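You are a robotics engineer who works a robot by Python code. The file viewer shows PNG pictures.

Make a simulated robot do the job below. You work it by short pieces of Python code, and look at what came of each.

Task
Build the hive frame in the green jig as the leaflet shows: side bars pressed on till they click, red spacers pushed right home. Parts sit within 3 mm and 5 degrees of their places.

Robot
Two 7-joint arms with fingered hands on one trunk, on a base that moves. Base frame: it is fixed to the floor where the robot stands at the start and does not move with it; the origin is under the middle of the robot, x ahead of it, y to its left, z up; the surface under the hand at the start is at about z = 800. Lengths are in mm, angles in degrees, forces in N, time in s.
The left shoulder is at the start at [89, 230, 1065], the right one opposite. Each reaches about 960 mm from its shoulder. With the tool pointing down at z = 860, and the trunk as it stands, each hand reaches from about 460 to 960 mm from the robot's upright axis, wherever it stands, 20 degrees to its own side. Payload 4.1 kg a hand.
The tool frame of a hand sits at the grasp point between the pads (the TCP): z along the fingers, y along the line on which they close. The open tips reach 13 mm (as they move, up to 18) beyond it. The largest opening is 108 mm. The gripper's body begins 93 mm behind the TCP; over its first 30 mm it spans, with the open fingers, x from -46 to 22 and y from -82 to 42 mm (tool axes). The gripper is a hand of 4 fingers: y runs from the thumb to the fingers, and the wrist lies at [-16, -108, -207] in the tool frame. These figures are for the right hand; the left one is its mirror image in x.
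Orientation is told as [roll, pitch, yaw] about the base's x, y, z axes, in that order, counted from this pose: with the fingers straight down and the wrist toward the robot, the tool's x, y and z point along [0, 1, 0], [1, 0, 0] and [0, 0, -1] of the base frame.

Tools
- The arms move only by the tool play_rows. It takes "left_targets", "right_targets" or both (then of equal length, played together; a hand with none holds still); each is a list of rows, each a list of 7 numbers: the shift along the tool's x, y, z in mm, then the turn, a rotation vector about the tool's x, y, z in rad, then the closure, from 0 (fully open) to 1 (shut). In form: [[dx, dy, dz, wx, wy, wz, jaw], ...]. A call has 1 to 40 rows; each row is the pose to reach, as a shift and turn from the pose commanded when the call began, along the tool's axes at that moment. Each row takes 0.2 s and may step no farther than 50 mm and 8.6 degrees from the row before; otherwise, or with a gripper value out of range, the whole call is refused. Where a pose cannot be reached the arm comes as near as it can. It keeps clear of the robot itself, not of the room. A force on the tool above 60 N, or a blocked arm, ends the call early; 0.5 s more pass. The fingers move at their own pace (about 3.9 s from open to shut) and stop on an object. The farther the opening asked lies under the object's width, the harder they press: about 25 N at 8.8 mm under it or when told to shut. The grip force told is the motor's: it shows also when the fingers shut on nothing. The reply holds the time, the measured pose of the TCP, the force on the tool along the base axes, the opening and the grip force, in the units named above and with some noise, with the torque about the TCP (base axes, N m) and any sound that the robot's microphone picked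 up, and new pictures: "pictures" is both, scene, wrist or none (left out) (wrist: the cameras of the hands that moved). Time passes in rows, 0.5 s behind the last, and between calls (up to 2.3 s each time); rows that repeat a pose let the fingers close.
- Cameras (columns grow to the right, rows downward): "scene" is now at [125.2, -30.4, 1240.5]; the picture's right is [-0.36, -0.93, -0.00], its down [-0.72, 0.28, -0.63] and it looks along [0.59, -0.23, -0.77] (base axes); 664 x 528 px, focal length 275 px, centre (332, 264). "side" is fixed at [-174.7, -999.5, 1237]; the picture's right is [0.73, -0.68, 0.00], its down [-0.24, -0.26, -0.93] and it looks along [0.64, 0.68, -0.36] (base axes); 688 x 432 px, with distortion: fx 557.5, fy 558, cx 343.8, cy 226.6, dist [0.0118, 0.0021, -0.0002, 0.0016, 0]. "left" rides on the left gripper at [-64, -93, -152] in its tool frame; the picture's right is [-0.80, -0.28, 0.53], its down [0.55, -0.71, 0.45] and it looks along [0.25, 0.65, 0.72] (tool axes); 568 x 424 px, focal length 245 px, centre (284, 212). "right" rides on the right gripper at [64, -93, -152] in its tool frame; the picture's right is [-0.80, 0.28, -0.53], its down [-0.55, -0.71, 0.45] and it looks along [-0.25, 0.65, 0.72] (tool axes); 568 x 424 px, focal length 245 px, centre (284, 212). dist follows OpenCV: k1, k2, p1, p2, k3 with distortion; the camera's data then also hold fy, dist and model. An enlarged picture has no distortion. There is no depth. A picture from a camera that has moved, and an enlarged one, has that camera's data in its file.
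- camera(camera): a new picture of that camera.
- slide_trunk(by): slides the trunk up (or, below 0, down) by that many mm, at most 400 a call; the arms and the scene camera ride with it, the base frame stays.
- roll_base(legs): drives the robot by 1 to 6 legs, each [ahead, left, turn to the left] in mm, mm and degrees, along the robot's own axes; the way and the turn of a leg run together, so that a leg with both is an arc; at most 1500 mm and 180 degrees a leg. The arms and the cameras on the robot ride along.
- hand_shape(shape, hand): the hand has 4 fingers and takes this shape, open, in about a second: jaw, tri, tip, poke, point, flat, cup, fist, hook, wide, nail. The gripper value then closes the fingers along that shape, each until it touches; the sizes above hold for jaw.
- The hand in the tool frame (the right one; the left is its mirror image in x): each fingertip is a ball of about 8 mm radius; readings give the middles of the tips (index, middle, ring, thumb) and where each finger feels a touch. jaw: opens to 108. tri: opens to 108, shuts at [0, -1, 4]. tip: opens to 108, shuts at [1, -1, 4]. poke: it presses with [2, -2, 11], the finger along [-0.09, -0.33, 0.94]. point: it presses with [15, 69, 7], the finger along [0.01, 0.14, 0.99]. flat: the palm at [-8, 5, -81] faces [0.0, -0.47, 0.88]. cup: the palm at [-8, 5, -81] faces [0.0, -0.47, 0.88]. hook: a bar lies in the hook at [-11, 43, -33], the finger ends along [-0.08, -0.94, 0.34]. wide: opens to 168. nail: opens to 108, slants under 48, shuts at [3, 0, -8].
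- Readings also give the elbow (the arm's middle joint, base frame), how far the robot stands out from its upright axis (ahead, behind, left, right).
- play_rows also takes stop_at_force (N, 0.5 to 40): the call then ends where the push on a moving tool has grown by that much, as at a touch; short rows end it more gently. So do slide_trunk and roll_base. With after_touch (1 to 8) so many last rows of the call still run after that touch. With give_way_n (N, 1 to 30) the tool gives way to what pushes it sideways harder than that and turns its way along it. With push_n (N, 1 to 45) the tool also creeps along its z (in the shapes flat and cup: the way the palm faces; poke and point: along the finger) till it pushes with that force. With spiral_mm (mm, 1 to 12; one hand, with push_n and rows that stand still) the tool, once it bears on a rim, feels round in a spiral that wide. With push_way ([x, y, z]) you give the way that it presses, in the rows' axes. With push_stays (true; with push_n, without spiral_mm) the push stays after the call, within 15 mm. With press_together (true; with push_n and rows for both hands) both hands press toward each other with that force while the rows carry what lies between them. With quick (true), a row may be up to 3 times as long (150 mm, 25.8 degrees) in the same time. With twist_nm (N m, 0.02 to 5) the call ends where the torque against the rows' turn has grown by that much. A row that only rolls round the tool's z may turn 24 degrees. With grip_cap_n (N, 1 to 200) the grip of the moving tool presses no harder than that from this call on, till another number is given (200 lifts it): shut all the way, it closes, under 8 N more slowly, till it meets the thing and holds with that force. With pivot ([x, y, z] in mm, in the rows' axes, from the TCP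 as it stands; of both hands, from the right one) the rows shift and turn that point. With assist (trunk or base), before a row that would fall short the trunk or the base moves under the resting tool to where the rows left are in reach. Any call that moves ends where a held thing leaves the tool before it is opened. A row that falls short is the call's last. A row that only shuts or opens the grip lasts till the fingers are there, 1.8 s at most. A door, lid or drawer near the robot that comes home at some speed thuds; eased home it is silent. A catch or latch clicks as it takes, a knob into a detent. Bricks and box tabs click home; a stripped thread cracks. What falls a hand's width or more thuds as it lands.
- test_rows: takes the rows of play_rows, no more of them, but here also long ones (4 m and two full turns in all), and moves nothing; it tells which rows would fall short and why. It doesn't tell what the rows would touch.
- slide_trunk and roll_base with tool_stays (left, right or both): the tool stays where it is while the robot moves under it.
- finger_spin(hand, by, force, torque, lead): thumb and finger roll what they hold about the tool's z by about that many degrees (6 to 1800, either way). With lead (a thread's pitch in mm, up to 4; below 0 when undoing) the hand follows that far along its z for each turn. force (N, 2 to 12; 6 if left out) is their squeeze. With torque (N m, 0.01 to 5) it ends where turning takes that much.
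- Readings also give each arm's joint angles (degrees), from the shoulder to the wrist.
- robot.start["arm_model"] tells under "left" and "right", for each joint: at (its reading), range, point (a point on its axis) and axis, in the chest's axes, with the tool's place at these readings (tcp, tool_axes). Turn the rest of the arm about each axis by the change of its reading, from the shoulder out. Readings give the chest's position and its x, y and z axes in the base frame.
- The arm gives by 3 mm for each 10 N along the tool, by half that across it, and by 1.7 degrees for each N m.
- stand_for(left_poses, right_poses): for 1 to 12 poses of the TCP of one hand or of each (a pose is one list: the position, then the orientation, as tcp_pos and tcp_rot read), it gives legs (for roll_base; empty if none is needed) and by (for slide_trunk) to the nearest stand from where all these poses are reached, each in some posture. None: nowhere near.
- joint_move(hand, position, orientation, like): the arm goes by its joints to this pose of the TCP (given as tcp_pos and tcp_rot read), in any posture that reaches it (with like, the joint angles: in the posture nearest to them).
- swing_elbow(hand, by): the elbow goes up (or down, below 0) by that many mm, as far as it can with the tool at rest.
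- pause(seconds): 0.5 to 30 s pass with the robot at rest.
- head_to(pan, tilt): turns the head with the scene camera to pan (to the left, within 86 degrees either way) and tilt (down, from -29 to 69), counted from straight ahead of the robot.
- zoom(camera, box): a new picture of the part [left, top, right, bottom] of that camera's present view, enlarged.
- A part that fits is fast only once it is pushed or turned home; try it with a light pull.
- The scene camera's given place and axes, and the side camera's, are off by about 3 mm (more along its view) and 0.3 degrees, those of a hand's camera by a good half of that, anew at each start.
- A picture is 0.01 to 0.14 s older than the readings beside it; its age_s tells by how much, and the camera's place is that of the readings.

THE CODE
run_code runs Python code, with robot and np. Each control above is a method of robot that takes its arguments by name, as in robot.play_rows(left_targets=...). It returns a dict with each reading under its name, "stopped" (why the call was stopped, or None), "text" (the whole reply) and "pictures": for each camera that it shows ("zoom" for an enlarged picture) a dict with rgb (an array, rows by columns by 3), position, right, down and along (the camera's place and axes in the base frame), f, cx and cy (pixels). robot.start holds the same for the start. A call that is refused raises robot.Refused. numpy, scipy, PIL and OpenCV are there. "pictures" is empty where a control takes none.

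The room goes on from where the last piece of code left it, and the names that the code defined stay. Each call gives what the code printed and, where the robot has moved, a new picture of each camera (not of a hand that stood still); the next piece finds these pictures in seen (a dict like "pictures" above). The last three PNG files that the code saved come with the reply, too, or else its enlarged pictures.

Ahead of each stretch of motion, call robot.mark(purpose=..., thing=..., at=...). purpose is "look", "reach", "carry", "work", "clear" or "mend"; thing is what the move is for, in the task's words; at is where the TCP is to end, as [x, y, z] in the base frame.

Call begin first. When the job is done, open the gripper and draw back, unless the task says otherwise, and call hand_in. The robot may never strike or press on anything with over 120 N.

Request:
begin()

```text
The code runs in /workdir/runs/start0.
t: 0.0
left_tcp_pos: [606.9, -117.6, 1094.9]
left_tcp_rot: [0.1, 0.1, 0.0]
left_force: [-0.1, -0.4, -0.4]
left_moment: [0.0, 0.02, -0.02]
left_grip_width: 107.7
left_grip_force: 0.1
left_shape: jaw
left_fingertips: [[-9.7, 60.7, 4.2], [9.8, 61.6, 4.6], [28.4, 61.8, 0.0], [7.0, -60.8, 1.8]]
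left_joint angles: [116.7, 28.5, -70.6, 72.6, -99.1, 90.8, -111.1]
left_elbow: [425.9, 221.4, 1251.1]
right_tcp_pos: [433.8, -522.2, 1046.9]
right_tcp_rot: [0.1, 0.1, 0.1]
right_force: [0.4, -0.3, -0.7]
right_moment: [-0.01, 0.01, 0.04]
right_grip_width: 107.9
right_grip_force: 0.0
right_shape: jaw
right_fingertips: [[8.6, 60.7, 3.6], [-9.6, 61.2, 3.8], [-27.5, 61.8, -0.4], [-6.9, -61.2, 1.4]]
right_joint angles: [25.2, 147.0, -48.6, 110.8, -22.1, 34.8, 148.9]
right_elbow: [1.0, -469.5, 1334.6]
trunk travel left (down, up): [-542.0, 398.0]
robot x, y, heading: [0.8, 3.0, -0.1]
stands out: [689.0, 289.0, 307.0, 650.0]
chest position: [3.3, -1.8, 1035.9]
chest axes: [[1.0, 0.0, -0.003], [0.0, 1.0, 0.0021], [0.003, -0.0021, 1.0]]
head pan, tilt: [-21.2, 50.4]
at 0 s; pictures: scene, right, left, side
```

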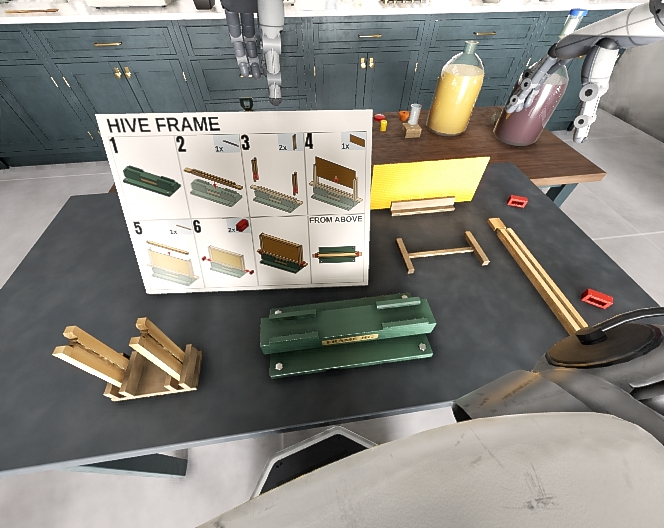

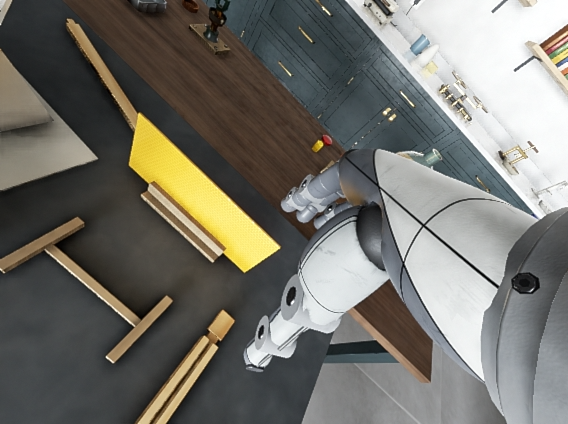

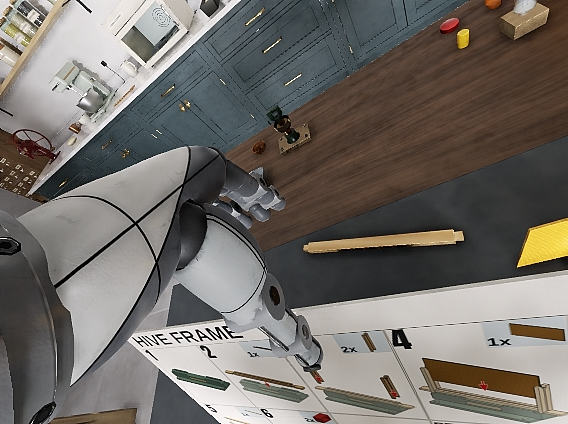

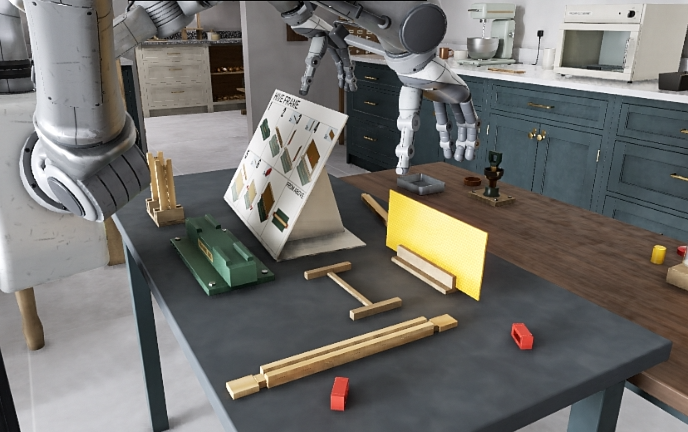

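```python
print(robot.start.keys())
from PIL import Image
def save(p,name):
    Image.fromarray(p['rgb']).save(name)
def zm(cam,box,name):
    r=robot.zoom(camera=cam,box=box)
    p=r['pictures']['zoom']; save(p,name); return p
z=zm('scene',[90,100,380,300],'a.png')
print({k:v for k,v in z.items() if k!='rgb'}, z['rgb'].shape)
z=zm('scene',[100,125,250,220],'b.png')
z=zm('scene',[235,125,375,220],'c.png')
```

```text
dict_keys(['stopped', 'text', 't', 'left_tcp_pos', 'left_tcp_rot', 'left_force', 'left_moment', 'left_grip_width', 'left_grip_force', 'left_shape', 'left_fingertips', 'left_joint angles', 'left_elbow', 'right_tcp_pos', 'right_tcp_rot', 'right_force', 'right_moment', 'right_grip_width', 'right_grip_force', 'right_shape', 'right_fingertips', 'right_joint angles', 'right_elbow', 'trunk travel left (down, up)', 'robot x, y, heading', 'stands out', 'chest position', 'chest axes', 'head pan, tilt', 'pictures', 'arm_model'])
{'position': array([ 125.2,  -30.4, 1240.5]), 'right': array([-3.624e-01, -9.320e-01, -9.000e-04]), 'down': array([-0.7201,  0.2806, -0.6346]), 'along': array([ 0.5917, -0.2294, -0.7728]), 'f': 629.7, 'cx': 554.1, 'cy': 410.5, 'age_s': 0.1} (528, 664, 3)
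at 0 s; pictures: a.png, b.png, c.png
```

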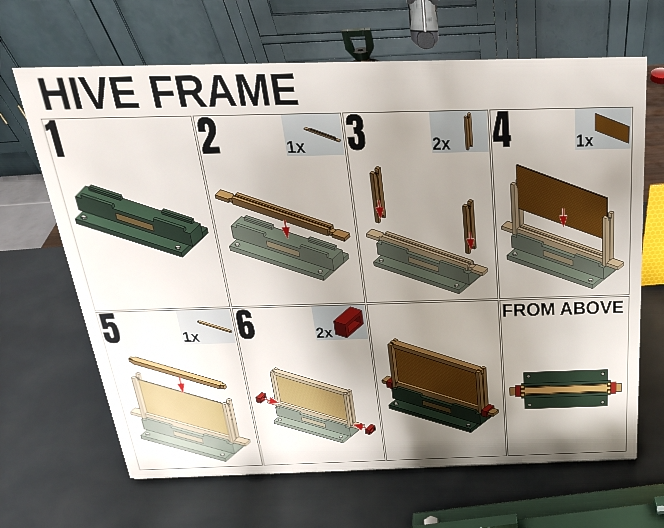

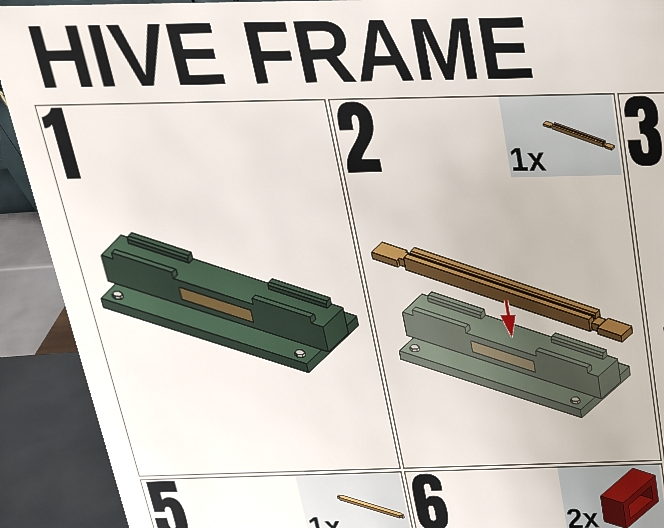

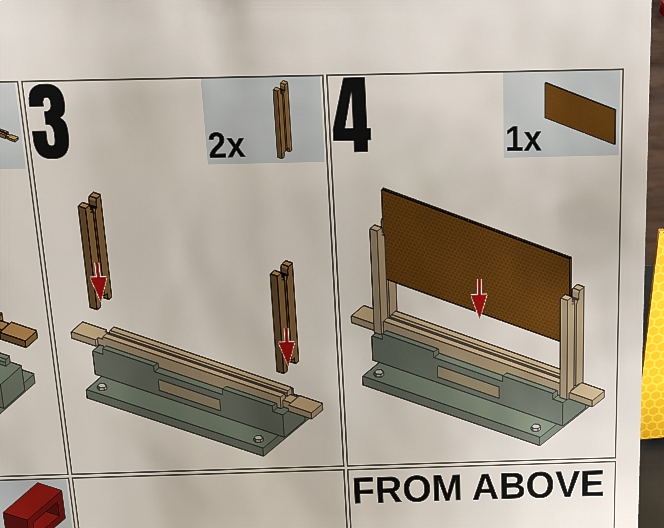

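```python
z=zm('scene',[125,210,260,300],'a.png')
z=zm('scene',[245,205,375,295],'b.png')
z=zm('scene',[240,150,310,220],'c.png')
```

```text
at 0 s; pictures: a.png, b.png, c.png
```

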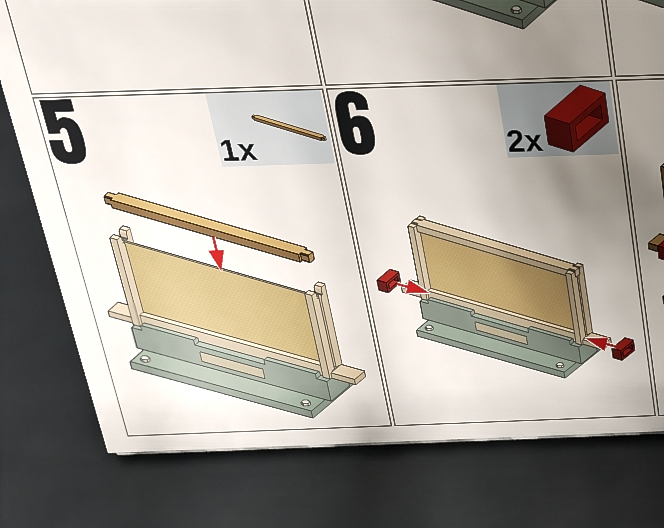

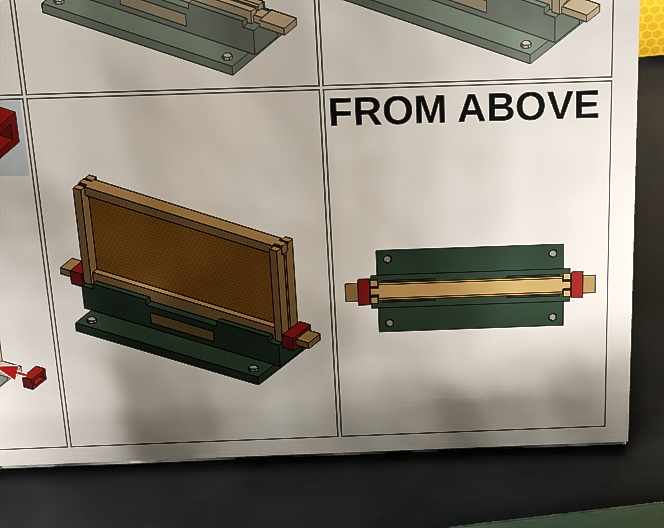

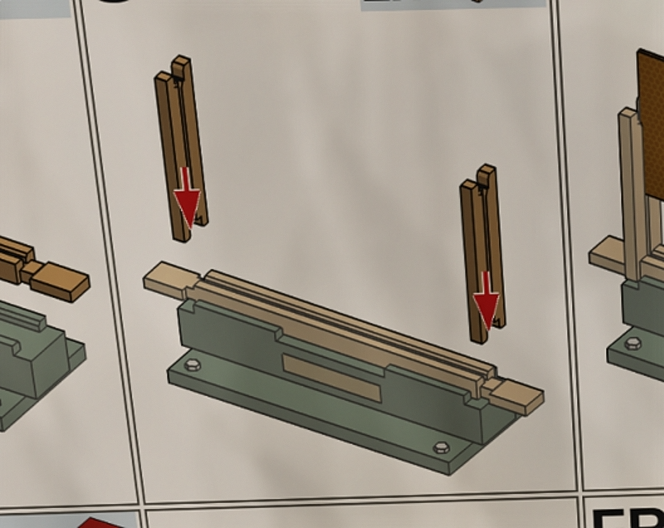

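```python
Z={}
Z['jig']=zm('scene',[250,260,450,410],'a.png')
Z['rack']=zm('scene',[45,290,215,420],'b.png')
Z['right']=zm('scene',[370,140,640,350],'c.png')
```

```text
at 0 s; pictures: a.png, b.png, c.png
```

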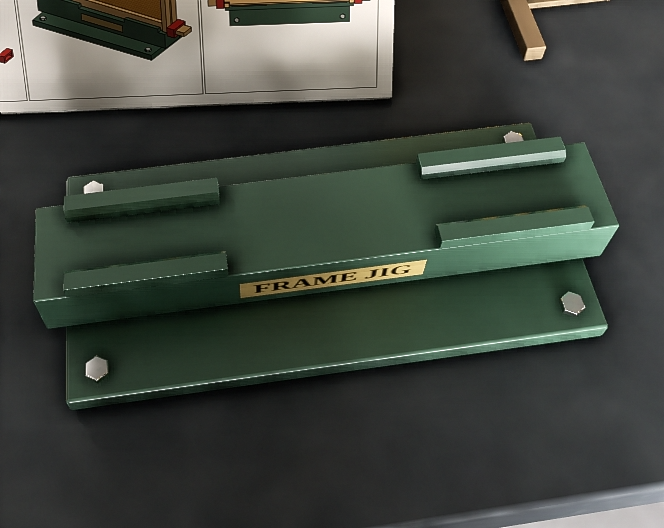

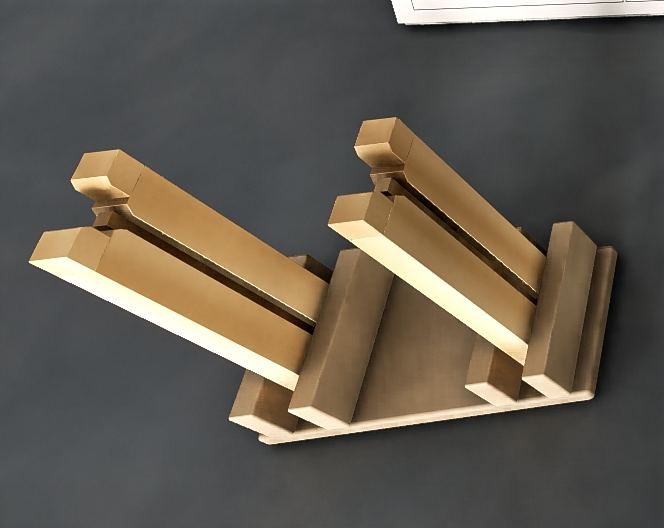

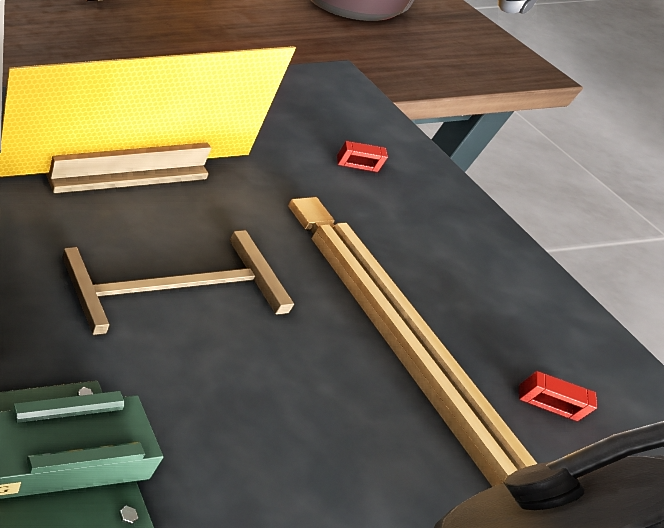

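```python
Z['sjig']=zm('side',[160,200,290,300],'a.png')
Z['srack']=zm('side',[110,140,230,235],'b.png')
Z['sright']=zm('side',[210,250,550,430],'c.png')
```

```text
at 0 s; pictures: a.png, b.png, c.png
```

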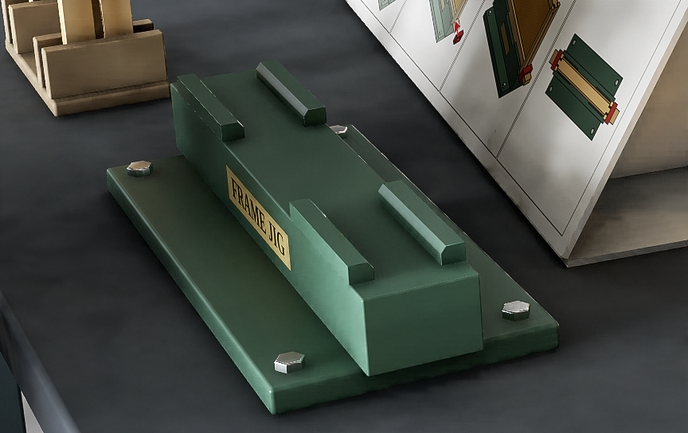

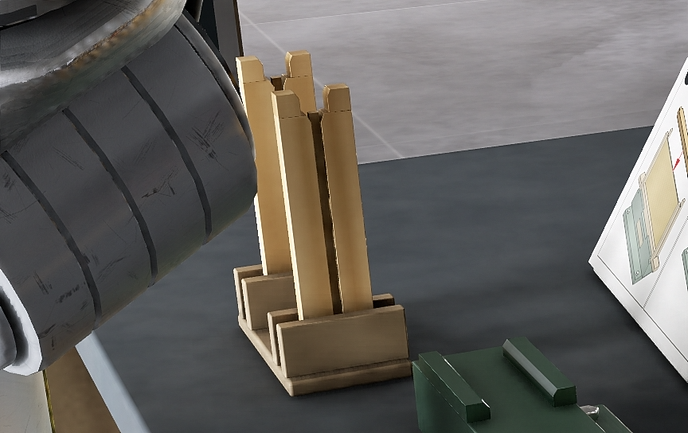

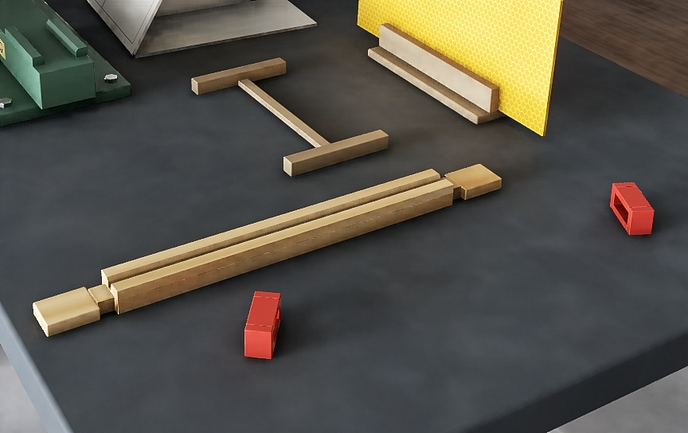

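```python
import cv2
from scipy.spatial.transform import Rotation as Rot
S0=robot.start['pictures']
for k,p in S0.items(): print(k,{a:b for a,b in p.items() if a!='rgb'})
def ray(p,u,v):
    if 'dist' in p and p['dist'] is not None:
        K=np.array([[p['f'],0,p['cx']],[0,p.get('fy',p['f']),p['cy']],[0,0,1]])
        x,y=cv2.undistortPoints(np.array([[[u,v]]],float),K,np.array(p['dist'],float))[0,0]
    else:
        x=(u-p['cx'])/p['f']; y=(v-p['cy'])/p['f']
    d=np.array(p['along'])+x*np.array(p['right'])+y*np.array(p['down'])
    return np.array(p['position'],float), d/np.linalg.norm(d)
def onz(p,u,v,z):
    o,d=ray(p,u,v); return o+d*(z-o[2])/d[2]
def tri(*obs):
    A=np.zeros((3,3));b=np.zeros(3);rs=[]
    for p,u,v in obs:
        o,d=ray(p,u,v); M=np.eye(3)-np.outer(d,d); A+=M;b+=M@o; rs.append((o,M))
    X=np.linalg.solve(A,b)
    return X.round(1),[round(float(np.linalg.norm(M@(X-o))),1) for o,M in rs]
def proj(p,X):
    X=np.atleast_2d(X)-np.array(p['position'])
    z=X@p['along']
    return np.c_[p['cx']+p['f']*(X@p['right'])/z,p['cy']+p['f']*(X@p['down'])/z]
Z['lbar']=zm('left',[290,180,480,310],'a.png')
Z['rbar']=zm('right',[40,0,300,280],'b.png')
Z['rtop']=zm('right',[110,290,270,424],'c.png')
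print(robot.start['arm_model'])
```

```text
scene {'position': array([ 125.2,  -30.4, 1240.5]), 'right': array([-3.624e-01, -9.320e-01, -9.000e-04]), 'down': array([-0.7201,  0.2806, -0.6346]), 'along': array([ 0.5917, -0.2294, -0.7728]), 'f': 275.0, 'cx': 332.0, 'cy': 264.0, 'age_s': 0.1}
right {'position': array([ 342.6, -458.2, 1199.2]), 'right': array([ 0.2834, -0.7983,  0.5314]), 'down': array([-0.707 , -0.5483, -0.4468]), 'along': array([ 0.648 , -0.2491, -0.7197]), 'f': 245.0, 'cx': 284.0, 'cy': 212.0, 'age_s': 0.104}
left {'position': array([ 514.9, -182.7, 1246. ]), 'right': array([-0.2823, -0.7982, -0.5321]), 'down': array([-0.7067,  0.5482, -0.4474]), 'along': array([ 0.6488,  0.2498, -0.7188]), 'f': 245.0, 'cx': 284.0, 'cy': 212.0, 'age_s': 0.115}
side {'position': array([-174.7, -999.5, 1237. ]), 'right': array([ 0.7302, -0.6832,  0.    ]), 'down': array([-0.2435, -0.2603, -0.9343]), 'along': array([ 0.6383,  0.6823, -0.3565]), 'f': 557.5, 'cx': 343.8, 'cy': 226.6, 'fy': 558.0, 'dist': array([ 0.0118,  0.0021, -0.0002,  0.0016,  0.    ]), 'model': 'radial', 'age_s': 0.1}
{'left': {'at': [116.66, 28.54, -70.64, 72.56, -99.12, 90.76, -111.07], 'range': [[-66.0, 170.0], [-23.0, 147.0], [-147.0, 147.0], [2.0, 144.0], [-164.0, 164.0], [-115.0, 115.0], [-172.0, 172.0]], 'point': [[66.9, 167.8, 0.2], [86.2, 232.2, 30.2], [186.7, 239.0, 85.4], [421.6, 223.4, 217.2], [477.2, 136.1, 255.3], [491.3, -96.7, 270.5], [524.6, -96.9, 226.7]], 'axis': [[0.0009, -0.956, -0.2935], [-0.4513, -0.2623, 0.8529], [-0.8747, -0.0591, -0.481], [0.4843, -0.0719, -0.8719], [-0.2783, 0.9322, -0.2314], [0.7422, 0.3616, 0.5642], [-0.6059, 0.0024, 0.7956]], 'slides': [False, False, False, False, False, False, False], 'tcp': [600.6, -113.6, 64.1], 'tool_axes': [[-0.0004, 1.0, -0.0033], [1.0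, 0.0004, 0.0051], [0.0051, -0.0033, -1.0]]}, 'right': {'at': [25.18, 147.02, -48.6, 110.82, -22.09, 34.83, 148.92], 'range': [[-66.0, 170.0], [-23.0, 147.0], [-147.0, 147.0], [2.0, 144.0], [-164.0, 164.0], [-115.0, 115.0], [-172.0, 172.0]], 'point': [[66.9, -163.5, 0.8], [76.1, -236.5, 3.0], [44.5, -300.9, 92.7], [-2.5, -467.9, 299.4], [92.4, -521.6, 283.9], [318.2, -532.2, 224.3], [351.5, -532.4, 180.5]], 'axis': [[-0.0009, -0.9547, 0.2975], [-0.9037, -0.1266, -0.409], [-0.2749, -0.5607, 0.781], [0.4609, 0.6361, 0.6189], [0.8864, -0.2962, -0.3557], [0.4109, 0.8574, 0.31], [0.6059, -0.0027, -0.7956]], 'slides': [False, False, False, False, False, False, False], 'tcp': [427.5, -516.7, 17.8], 'tool_axes': [[0.0003, 1.0, -0.0032], [1.0, -0.0003, 0.0051], [0.0051, -0.0032, -1.0]]}}
at 0 s; pictures: a.png, b.png, c.png
```

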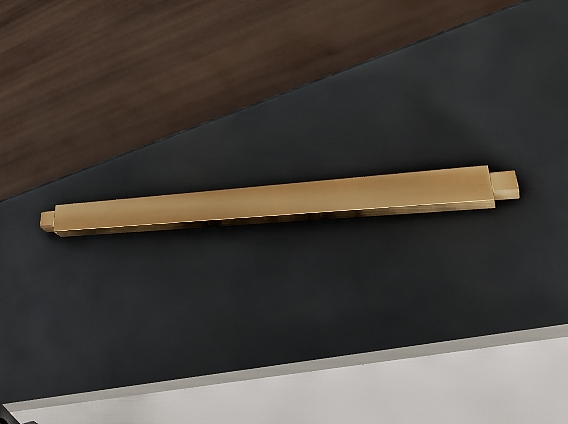

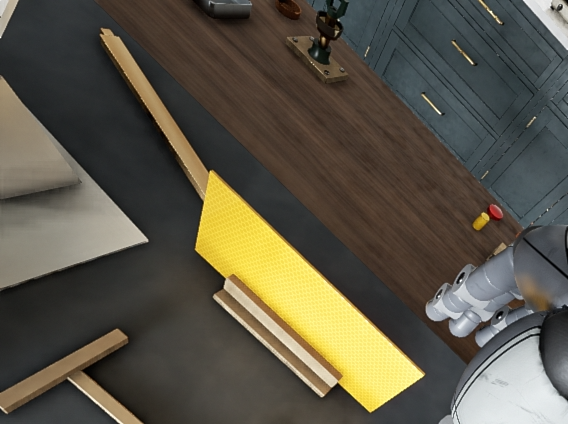

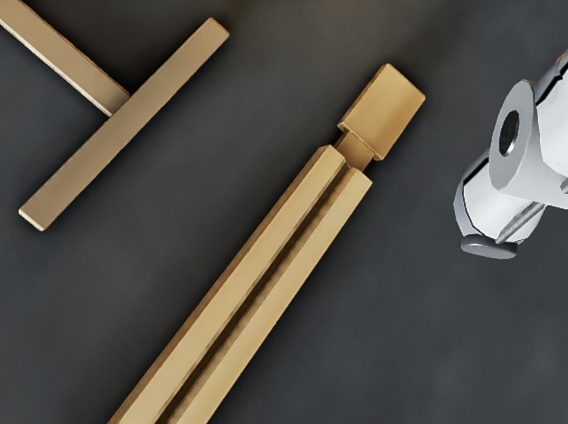

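```python
SZ={'scene':(664,528),'side':(688,432),'left':(568,424),'right':(568,424)}
def zc(cam,u,v,k,name):
    W,H=SZ[cam]; w=W/k/2;h=H/k/2
    u=min(max(u,w),W-w); v=min(max(v,h),H-h)
    return zm(cam,[u-w,v-h,u+w,v+h],name)
Z['jigL']=zc('scene',300,340,6,'a.png')
Z['jigR']=zc('scene',400,330,6,'b.png')
Z['sjig']=zc('side',222,255,5,'c.png')
```

```text
at 0 s; pictures: a.png, b.png, c.png
```

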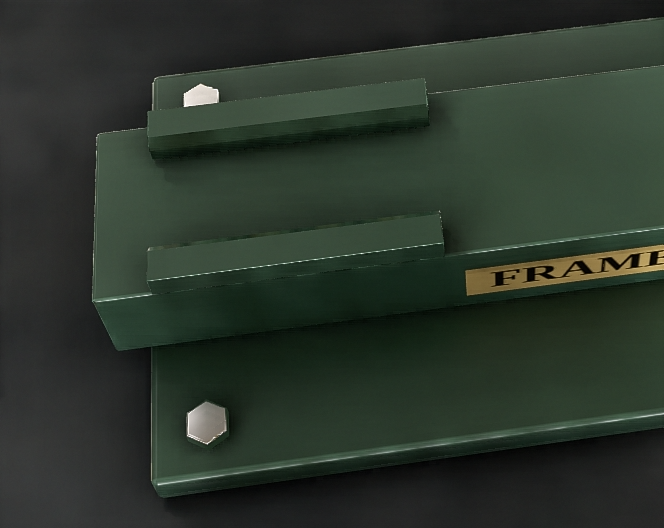

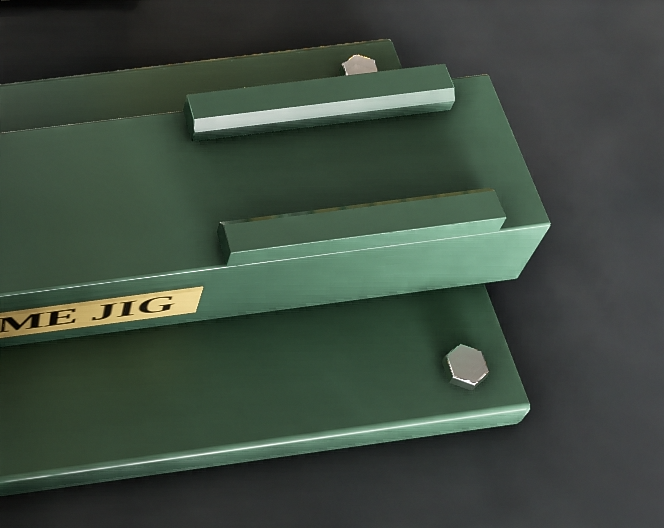

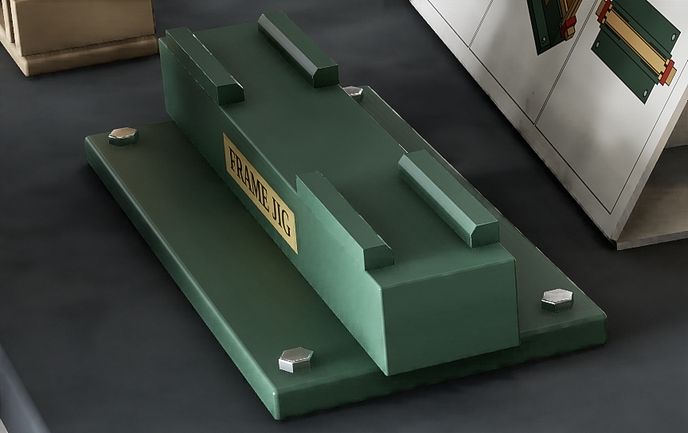

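```python
L,R,S=Z['jigL'],Z['jigR'],Z['sjig']
print('bolt near L',tri((L,207,423),(S,123,133)))
print('bolt near R',tri((R,467,363),(S,295,355)))
print('bolt far R',tri((R,360,66),(S,557,295)))
print('bolt far L',tri((L,201,98),(S,351,90)))
print('block near R',tri((R,550,224),(S,382,287)))
print('block far R',tri((R,488,74),(S,515,260)))
print('block near L',tri((L,92,301),(S,159,39)))
print('block near R low',tri((R,516,279),(S,387,376)))
print('plate near R top',tri((R,530,405),(S,277,395)))
print('plate near L top',tri((L,154,484),(S,85,138)))
print('plate near R bot',tri((R,522,423),(S,279,421)))
Z['stopA']=zc('side',260,380,6,'a.png')
Z['stopB']=zc('side',430,325,6,'b.png')
Z['topB']=zc('scene',505,228,6,'c.png')
```

```text
bolt near L (array([292.7,  -7.7, 813.1]), [1.0, 1.0])
bolt near R (array([ 239.6, -231.1,  813.4]), [0.7, 0.7])
bolt far R (array([ 331.7, -253. ,  813.4]), [0.5, 0.5])
bolt far L (array([385.5, -29.5, 813.1]), [1.0, 1.0])
block near R (array([ 257.4, -259.7,  842.3]), [1.4, 1.4])
block far R (array([ 303. , -270.9,  841.7]), [0.9, 0.9])
block near L (array([321.6,  10.2, 841.5]), [0.9, 0.9])
block near R low (array([ 256.9, -259.4,  809.7]), [1.1, 1.1])
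plate near R top (array([ 225.1, -242.9,  807.8]), [0.8, 0.8])
plate near L top (array([284.2,   8.9, 808.4]), [0.8, 0.8])
plate near R bot (array([ 224.3, -243. ,  798.2]), [1.4, 1.4])
at 0 s; pictures: a.png, b.png, c.png
```

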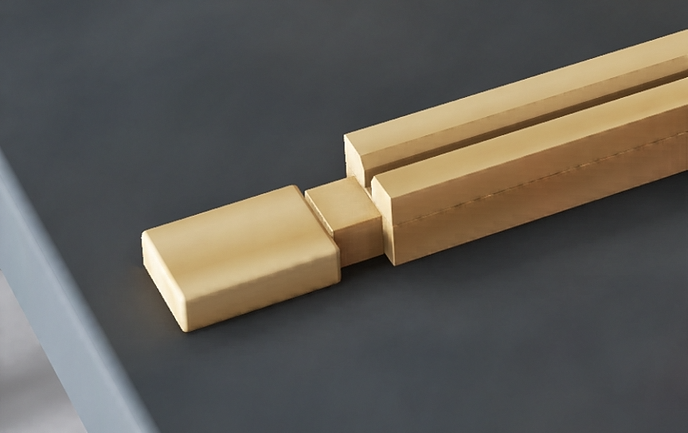

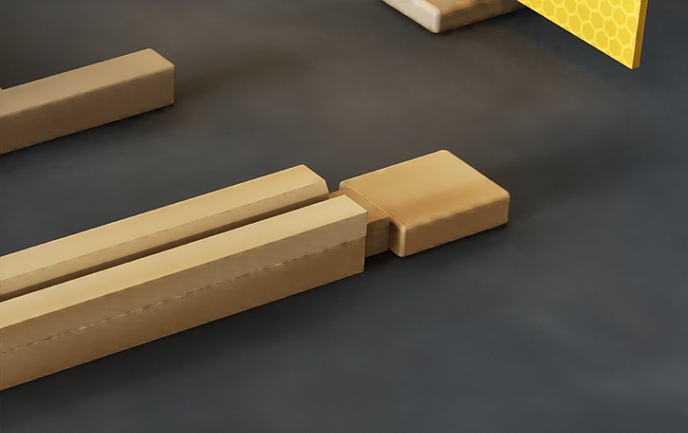

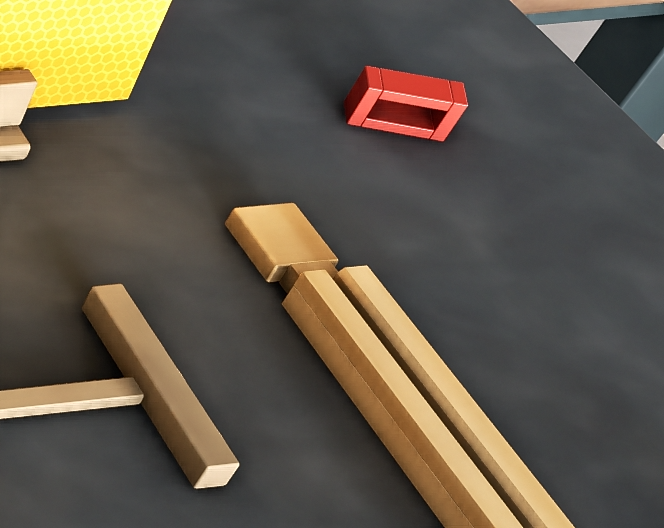

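```python
A,B,T,RT=Z['stopA'],Z['stopB'],Z['topB'],Z['rtop']
print('lug end +y',tri((B,444,150),(T,235,208)),tri((B,444,150),(T,235,208),(RT,388,63)),tri((T,235,208),(RT,388,63)))
print('lug end -y',tri((B,509,192),(T,294,203)),tri((B,509,192),(T,294,203),(RT,425,97)))
print('body end +y',tri((B,303,165),(T,304,271)),tri((B,303,165),(T,304,271),(RT,321,147)))
print('body end -y',tri((B,366,211),(T,366,265)),tri((B,366,211),(T,366,265),(RT,372,182)))
for zt in (798,800):
  print(zt)
  for n,p,u,v in [('A lug end bot',A,186,332),('A lug in bot',A,340,281),('A body bot',A,394,266),('B body bot',B,363,271),('B lug in',B,402,257),('B lug end',B,508,222)]:
    print(n,onz(p,u,v,zt).round(1))
Z['sp1s']=zc('side',340,393,6,'a.png')
Z['sp2s']=zc('side',521,336,6,'b.png')
Z['sp1']=zc('scene',590,300,6,'c.png')
```

```text
lug end +y (array([ 454.4, -557. ,  805.3]), [1.1, 1.1]) (array([ 454.6, -558.6,  805.5]), [1.4, 2.1, 2.3]) (array([ 457. , -562.4,  799.8]), [0.2, 0.2])
lug end -y (array([ 448.7, -581.1,  805.3]), [1.5, 1.5]) (array([ 448.6, -582.9,  805.7]), [1.6, 2.5, 2.4])
body end +y (array([ 410.5, -546.2,  813.7]), [1.2, 1.2]) (array([ 409.8, -546.6,  813.9]), [1.4, 1.2, 1.0])
body end -y (array([ 404.8, -570.5,  813.5]), [1.2, 1.2]) (array([ 404.8, -572.4,  813.8]), [1.5, 2.3, 2.6])
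798
A lug end bot [ 110.1 -498.3  798. ]
A lug in bot [ 142.5 -506.1  798. ]
A body bot [ 153.6 -509.7  798. ]
B body bot [ 405.1 -571.4  798. ]
B lug in [ 417.1 -573.9  798. ]
B lug end [ 449.7 -581.8  798. ]
800
A lug end bot [ 108.8 -500.6  800. ]
A lug in bot [ 141.1 -508.4  800. ]
A body bot [ 152.1 -512.   800. ]
B body bot [ 402.4 -573.4  800. ]
B lug in [ 414.4 -575.9  800. ]
B lug end [ 446.9 -583.7  800. ]
at 0 s; pictures: a.png, b.png, c.png
```

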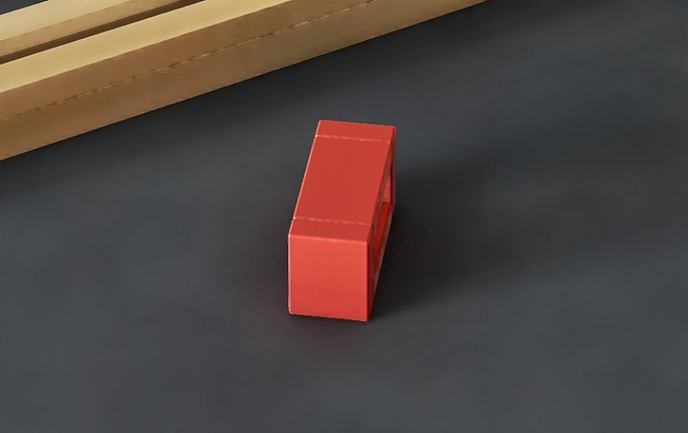

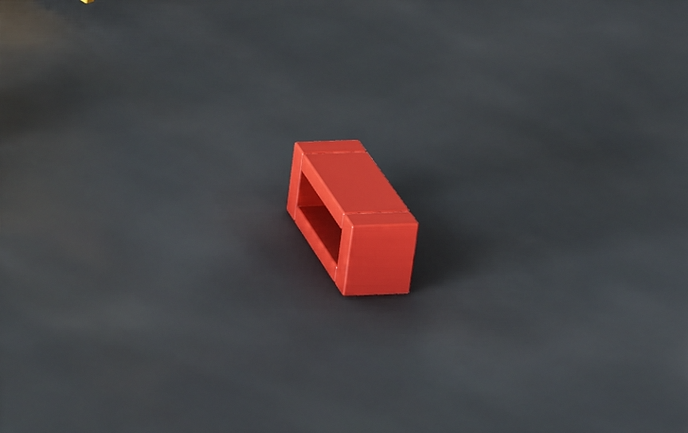

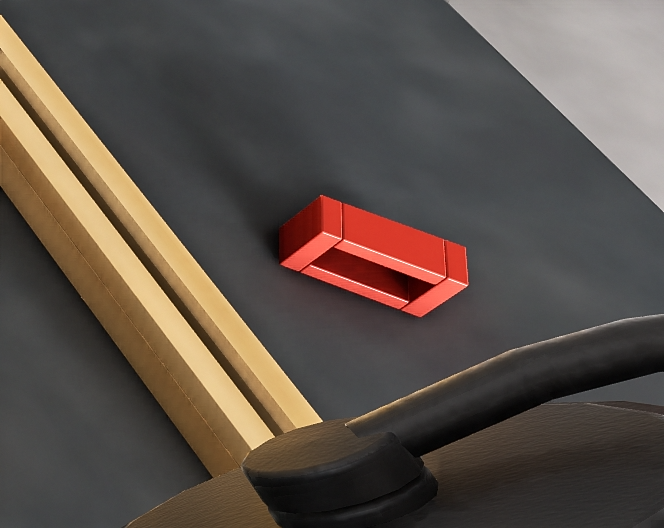

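```python
Z['rk1']=zc('scene',100,355,6,'a.png')
Z['rk2']=zc('scene',160,358,6,'b.png')
Z['srk']=zc('side',163,186,5.5,'c.png')
```

```text
at 0 s; pictures: a.png, b.png, c.png
```

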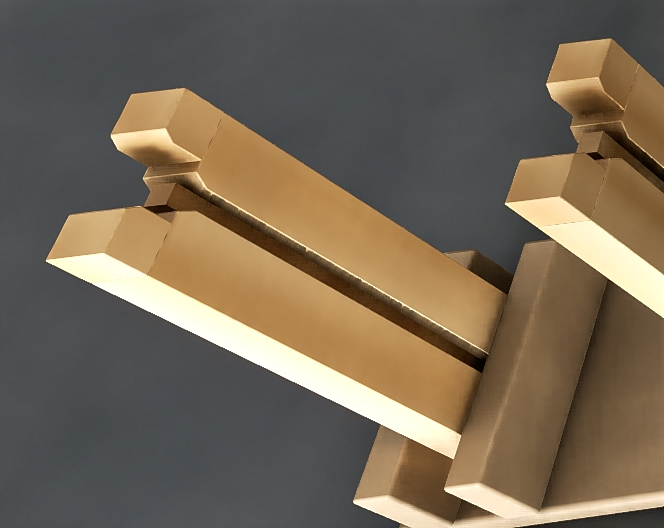

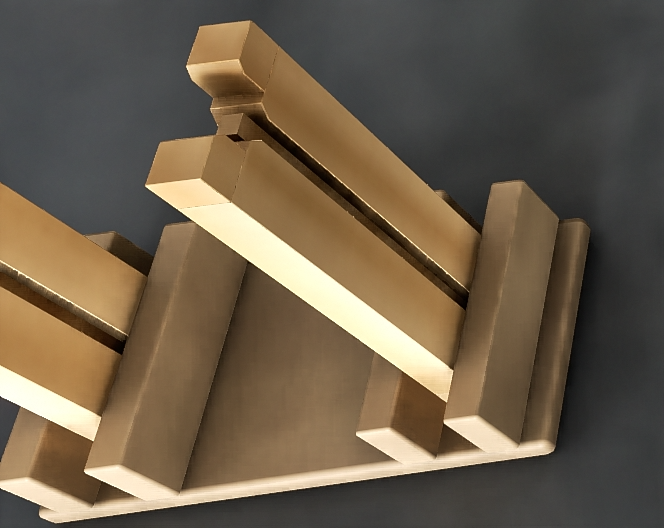

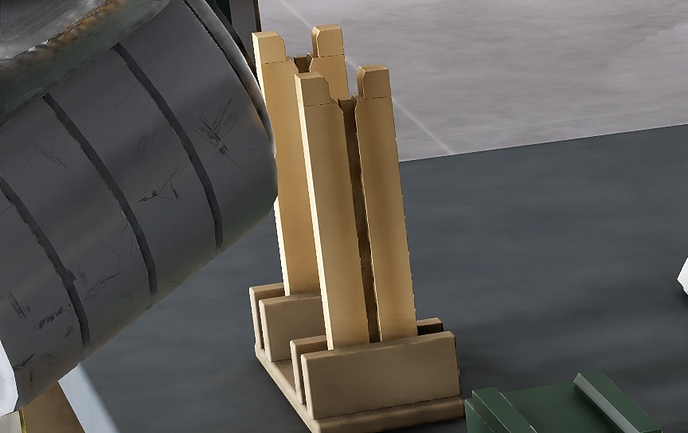

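```python
K1,K2,SK=Z['rk1'],Z['rk2'],Z['srk']
print('b1 -x-y',tri((K2,202,177),(SK,302,79)))
print('b1 -x+y',tri((K2,146,184),(SK,296,73)))
print('b1 +x-y',tri((K2,250,21),(SK,388,68)))
print('b2 -x-y',tri((K1,106,252),(SK,258,38)))
print('b2 -x+y',tri((K1,47,261),(SK,252,33)))
print('b2 +x-y',tri((K1,185,88),(SK,341,28)))
print('b1 seam -x-y',tri((K2,232,202),(SK,305,106)))
print('b1 seam +x-y',tri((K2,279,47),(SK,391,96)))
print('rack wall top -x-y',tri((K2,481,415),(SK,306,361)))
print('rack wall top +x-y',tri((K2,525,181),(SK,455,337)))
print('rack wall bot -x-y',tri((K2,520,446),(SK,313,419)))
P1,P1s,P2s=Z['sp1'],Z['sp1s'],Z['sp2s']
print('sp1',tri((P1,321,194),(P1s,396,126)),tri((P1,323,232),(P1s,319,121)),tri((P1,468,284),(P1s,289,235)),tri((P1,466,247),(P1s,368,240)),tri((P1,420,317),(P1s,289,313)))
print('sp2',tri((T,366,66),(P2s,359,140)),tri((T,369,87),(P2s,296,142)),tri((T,468,105),(P2s,353,225)),tri((T,464,83),(P2s,418,222)),tri((T,443,141),(P2s,343,295)))
Z['sh']=zc('scene',430,190,4.5,'a.png')
Z['shs']=zc('side',437,245,3.5,'b.png')
Z['shr']=zc('right',205,192,2.4,'c.png')
```

```text
b1 -x-y (array([326.3, 128.4, 941.7]), [1.2, 1.2])
b1 -x+y (array([328.5, 138.1, 941.9]), [1.2, 1.2])
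b1 +x-y (array([358.8, 121.1, 941.8]), [1.1, 1.1])
b2 -x-y (array([345. , 207. , 941.3]), [1.0, 1.0])
b2 -x+y (array([346.9, 216.8, 941.4]), [1.0, 1.0])
b2 +x-y (array([377.7, 199.6, 941.4]), [1.0, 1.0])
b1 seam -x-y (array([326. , 128.4, 930.9]), [1.4, 1.4])
b1 seam +x-y (array([358.7, 121. , 930.6]), [1.1, 1.1])
rack wall top -x-y (array([311.3, 122.4, 830.9]), [0.8, 0.8])
rack wall top +x-y (array([368.8, 109.2, 830.5]), [1.1, 1.1])
rack wall bot -x-y (array([311.3, 122.9, 806.1]), [0.9, 0.9])
sp1 (array([ 223.8, -580.9,  815.5]), [1.2, 1.2]) (array([ 213.5, -568.7,  815.5]), [1.1, 1.1]) (array([ 184.5, -591.9,  815.5]), [1.0, 1.0]) (array([ 194.1, -603.9,  815.8]), [1.4, 1.4]) (array([ 184.4, -591.7,  796.7]), [1.1, 1.1])
sp2 (array([ 499.2, -659.7,  815. ]), [1.6, 1.6]) (array([ 487.3, -649.8,  815.1]), [1.4, 1.4]) (array([ 463.4, -678.9,  815.3]), [1.6, 1.6]) (array([ 475.2, -688.6,  815.4]), [1.7, 1.7]) (array([ 463.5, -678.7,  796.4]), [1.5, 1.5])
at 0 s; pictures: a.png, b.png, c.png
```

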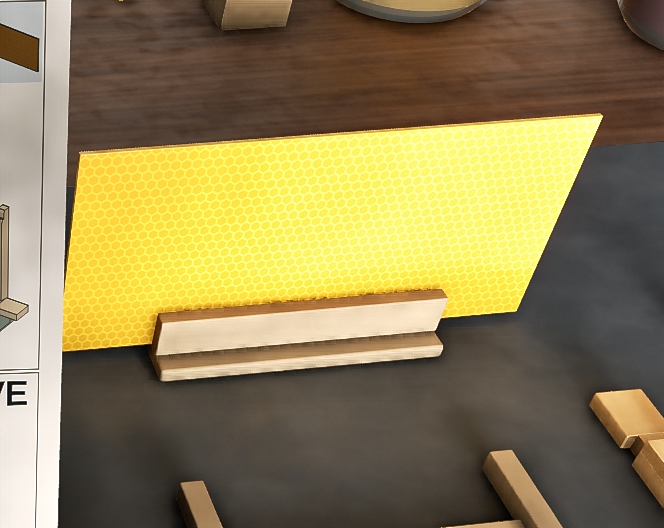

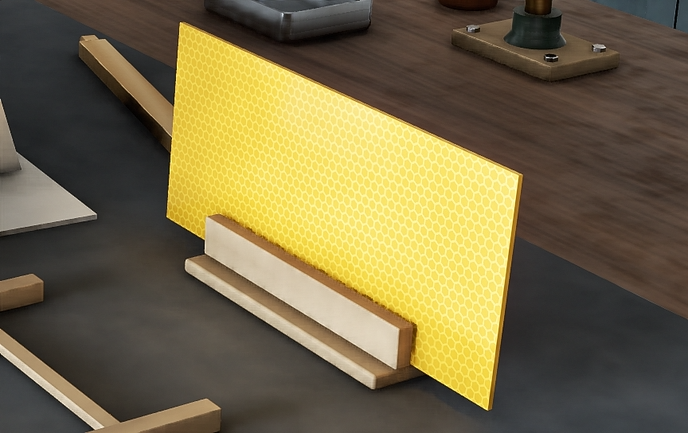

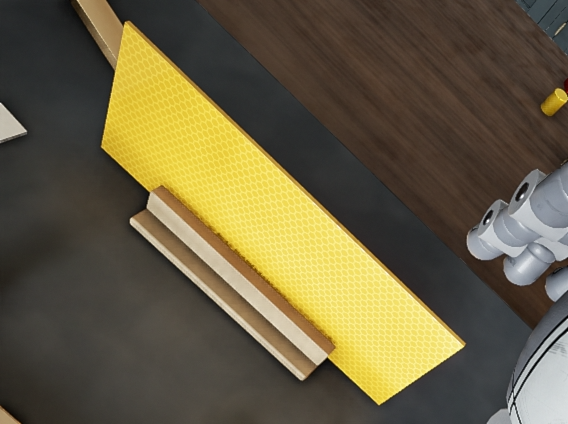

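```python
H,HS,HR=Z['sh'],Z['shs'],Z['shr']
print('TL',tri((H,80,154),(HS,180,23)),tri((H,80,154),(HS,180,23),(HR,125,23)))
print('TR',tri((H,602,116),(HS,519,176)),tri((H,602,116),(HS,519,176),(HR,463,348)))
print('BR',tri((H,517,311),(HS,488,410)),tri((H,517,311),(HS,488,410),(HR,379,405)))
print('BL',tri((HR,101,147),(HS,167,216)))
print('holder top',tri((H,160,322),(HS,206,217)),tri((H,447,298),(HS,399,331)))
LB,RB=Z['lbar'],Z['rbar']
print('bbar far end', tri((LB,41,212),(HS,95,35)),tri((LB,41,212),(RB,108,28)))
for z in (808,810,812):
  print(z,[onz(LB,u,v,z).round(1) for u,v in [(56,205),(55,231),(488,165),(494,199),(515,170),(519,188),(41,212),(41,226)]])
sc,sd=S0['scene'],S0['side']
print('leaflet TL',tri((sc,95,114),(sd,276,89)),'TR',tri((sc,372,109),(sd,348,116)),'BR',tri((sc,368,284),(sd,276,260)),'BL',tri((sc,147,293),(sd,223,197)))
print('stand back',onz(sd,367,244,798))
print('table',[onz(sd,u,v,798).round() for u,v in [(671,343),(112,213),(232,428),(470,428),(440,162)]],[onz(sc,u,v,798).round() for u,v in [(0,468),(450,402),(70,195),(513,164)]])
Z['bb1']=zc('left',440,240,6,'a.png')
Z['bb2']=zc('left',335,245,6,'b.png')
Z['bbs']=zc('side',375,205,6,'c.png')
```

```text
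TL (array([ 593.2, -308.5,  919.6]), [0.6, 0.6]) (array([ 593.8, -309.9,  918.9]), [1.0, 1.7, 2.1])
TR (array([ 532. , -565.7,  919.3]), [1.4, 1.4]) (array([ 531.4, -567.2,  919.6]), [2.3, 1.5, 2.1])
BR (array([ 526.8, -564.5,  804.8]), [1.5, 1.5]) (array([ 526.6, -566. ,  805.1]), [2.3, 1.5, 2.2])
BL (array([ 584.9, -312.1,  808.9]), [0.8, 0.8])
holder top (array([ 567.4, -355. ,  825.9]), [0.5, 0.5]) (array([ 530. , -510.7,  825.3]), [0.8, 0.8])
bbar far end (array([796.5, -44.4, 809.1]), [0.7, 0.7]) (array([797.1, -44.1, 808. ]), [0.8, 0.8])
808 [array([796.1, -56.9, 808. ]), array([778.2, -48.5, 808. ]), array([ 673.2, -285.7,  808. ]), array([ 656.2, -276.2,  808. ]), array([ 664.2, -293.5,  808. ]), array([ 655.2, -288.7,  808. ]), array([797.8, -44.4, 808. ]), array([787.8, -40.3, 808. ])]
810 [array([794.8, -57.5, 810. ]), array([777. , -49.1, 810. ]), array([ 672.5, -285.2,  810. ]), array([ 655.6, -275.7,  810. ]), array([ 663.5, -293. ,  810. ]), array([ 654.6, -288.2,  810. ]), array([796.5, -45. , 810. ]), array([786.5, -41. , 810. ])]
812 [array([793.5, -58.1, 812. ]), array([775.8, -49.7, 812. ]), array([ 671.7, -284.7,  812. ]), array([ 654.9, -275.3,  812. ]), array([ 662.8, -292.5,  812. ]), array([ 653.9, -287.7,  812. ]), array([795.2, -45.7, 812. ]), array([785.3, -41.6, 812. ])]
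leaflet TL (array([ 666.3,  145.2, 1062.8]), [0.0, 0.0]) TR (array([ 531.7, -255.5, 1061.9]), [0.1, 0.1]) BR (array([ 389.4, -208.1,  801.5]), [0.5, 0.5]) BL (array([520.8, 192. , 803.7]), [0.2, 0.2])
stand back [ 577.87913527 -264.36842767  798.        ]
table [array([ 634., -816.,  798.]), array([273., 280., 798.]), array([  81., -540.,  798.]), array([ 279., -724.,  798.]), array([1225.,   51.,  798.])] [array([302., 363., 798.]), array([ 156., -228.,  798.]), array([932., 394., 798.]), array([ 627., -801.,  798.])]
at 0 s; pictures: a.png, b.png, c.png
```

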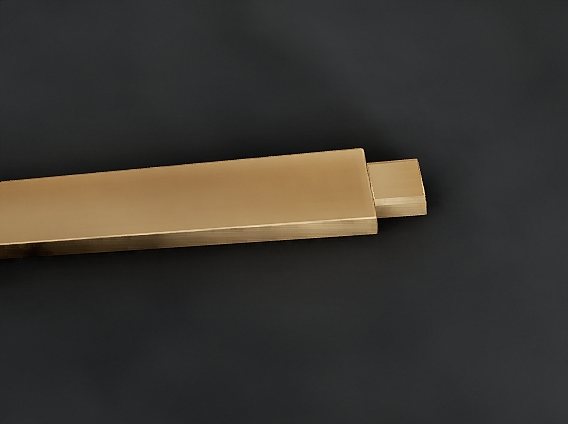

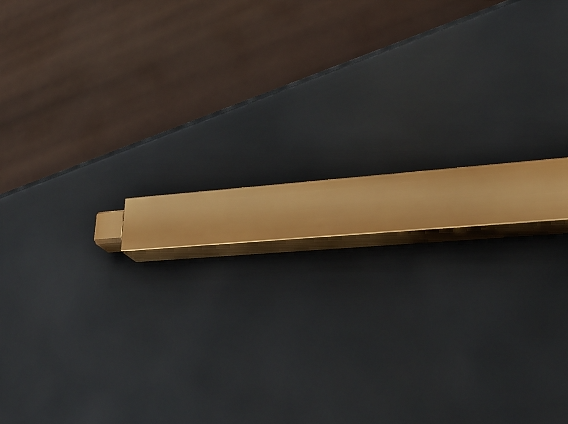

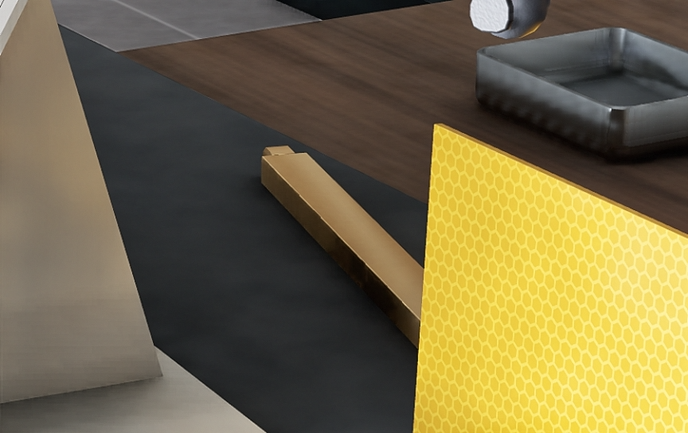

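```python
R0=np.array([[0,1,0],[1,0,0],[0,0,-1]],float).T
def Rm(rpy): return Rot.from_euler('xyz',rpy,degrees=True).as_matrix()@R0
def rpy(R): return Rot.from_matrix(R@R0.T).as_euler('xyz',degrees=True)
JY=-13.45
JC=np.array([312.4,-130.3,0]); N=np.array([np.cos(np.radians(JY)),np.sin(np.radians(JY)),0]); E=np.array([-N[1],N[0],0]); UP=np.array([0,0,1.])
def J(n,e,z): return JC+n*N+e*E+z*UP
def toJ(X): X=np.array(X,float)-JC; return np.array([X@N,X@E,X@UP]).T
def P6(p,r): return [float(x) for x in list(p)+list(r)]
rp=[P6([283,-528,814],[0,0,76]),P6(J(0,0,858),[0,0,JY]),P6([562,-437,905],[0,0,JY]),P6(J(0,0,1090),[0,0,JY]),P6([204,-586,814],[0,0,38]),P6([481,-669,814],[0,0,50]),P6(J(0,-150,855),[0,0,JY])]
lp=[P6([343,130,920],[0,0,JY]),P6([362,208,920],[0,0,JY]),P6(J(0,135,960),[0,0,JY]),P6(J(0,-135,960),[0,0,JY])]
print(robot.stand_for(right_poses=rp)['text'])
print(robot.stand_for(left_poses=lp)['text'])
print(robot.stand_for(left_poses=lp,right_poses=rp)['text'])
for p in rp: print(np.round(p),robot.stand_for(right_poses=[p])['text'])
for y in (-28.3,151.7):
  print(y,robot.stand_for(right_poses=[P6([725,-167,812],[0,0,y])])['text'],robot.stand_for(left_poses=[P6([725,-167,812],[0,0,y])])['text'])
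Z['hand']=zm('side',[300,0,600,188],'a.png')
Z['stand']=zm('side',[200,80,500,268],'b.png')
Z['body']=zm('side',[0,0,400,251],'c.png')
```

```text
legs: [[0.0, -75.0, 0.0]]
by: -200.0
legs: []
by: -100.0
legs: [[0.0, -75.0, 0.0]]
by: -200.0
[ 283. -528.  814.    0.    0.   76.] legs: []
by: 0.0
[ 312. -130.  858.    0.    0.  -13.] legs: []
by: -200.0
[ 562. -437.  905.    0.    0.  -13.] legs: []
by: 0.0
[ 312. -130. 1090.    0.    0.  -13.] legs: []
by: 0.0
[ 204. -586.  814.    0.    0.   38.] legs: []
by: 0.0
[ 481. -669.  814.    0.    0.   50.] legs: [[0.0, -75.0, 0.0]]
by: 0.0
[ 278. -276.  855.    0.    0.  -13.] legs: []
by: -200.0
-28.3 legs: []
by: 0.0 legs: [[75.0, 0.0, 0.0]]
by: 0.0
151.7 legs: [[75.0, 0.0, 0.0], [0.0, 0.0, 30.0]]
by: 0.0 legs: [[225.0, -75.0, 0.0], [0.0, 0.0, -15.0]]
by: 100.0
at 0 s; pictures: scene, side, a.png, b.png, c.png
```

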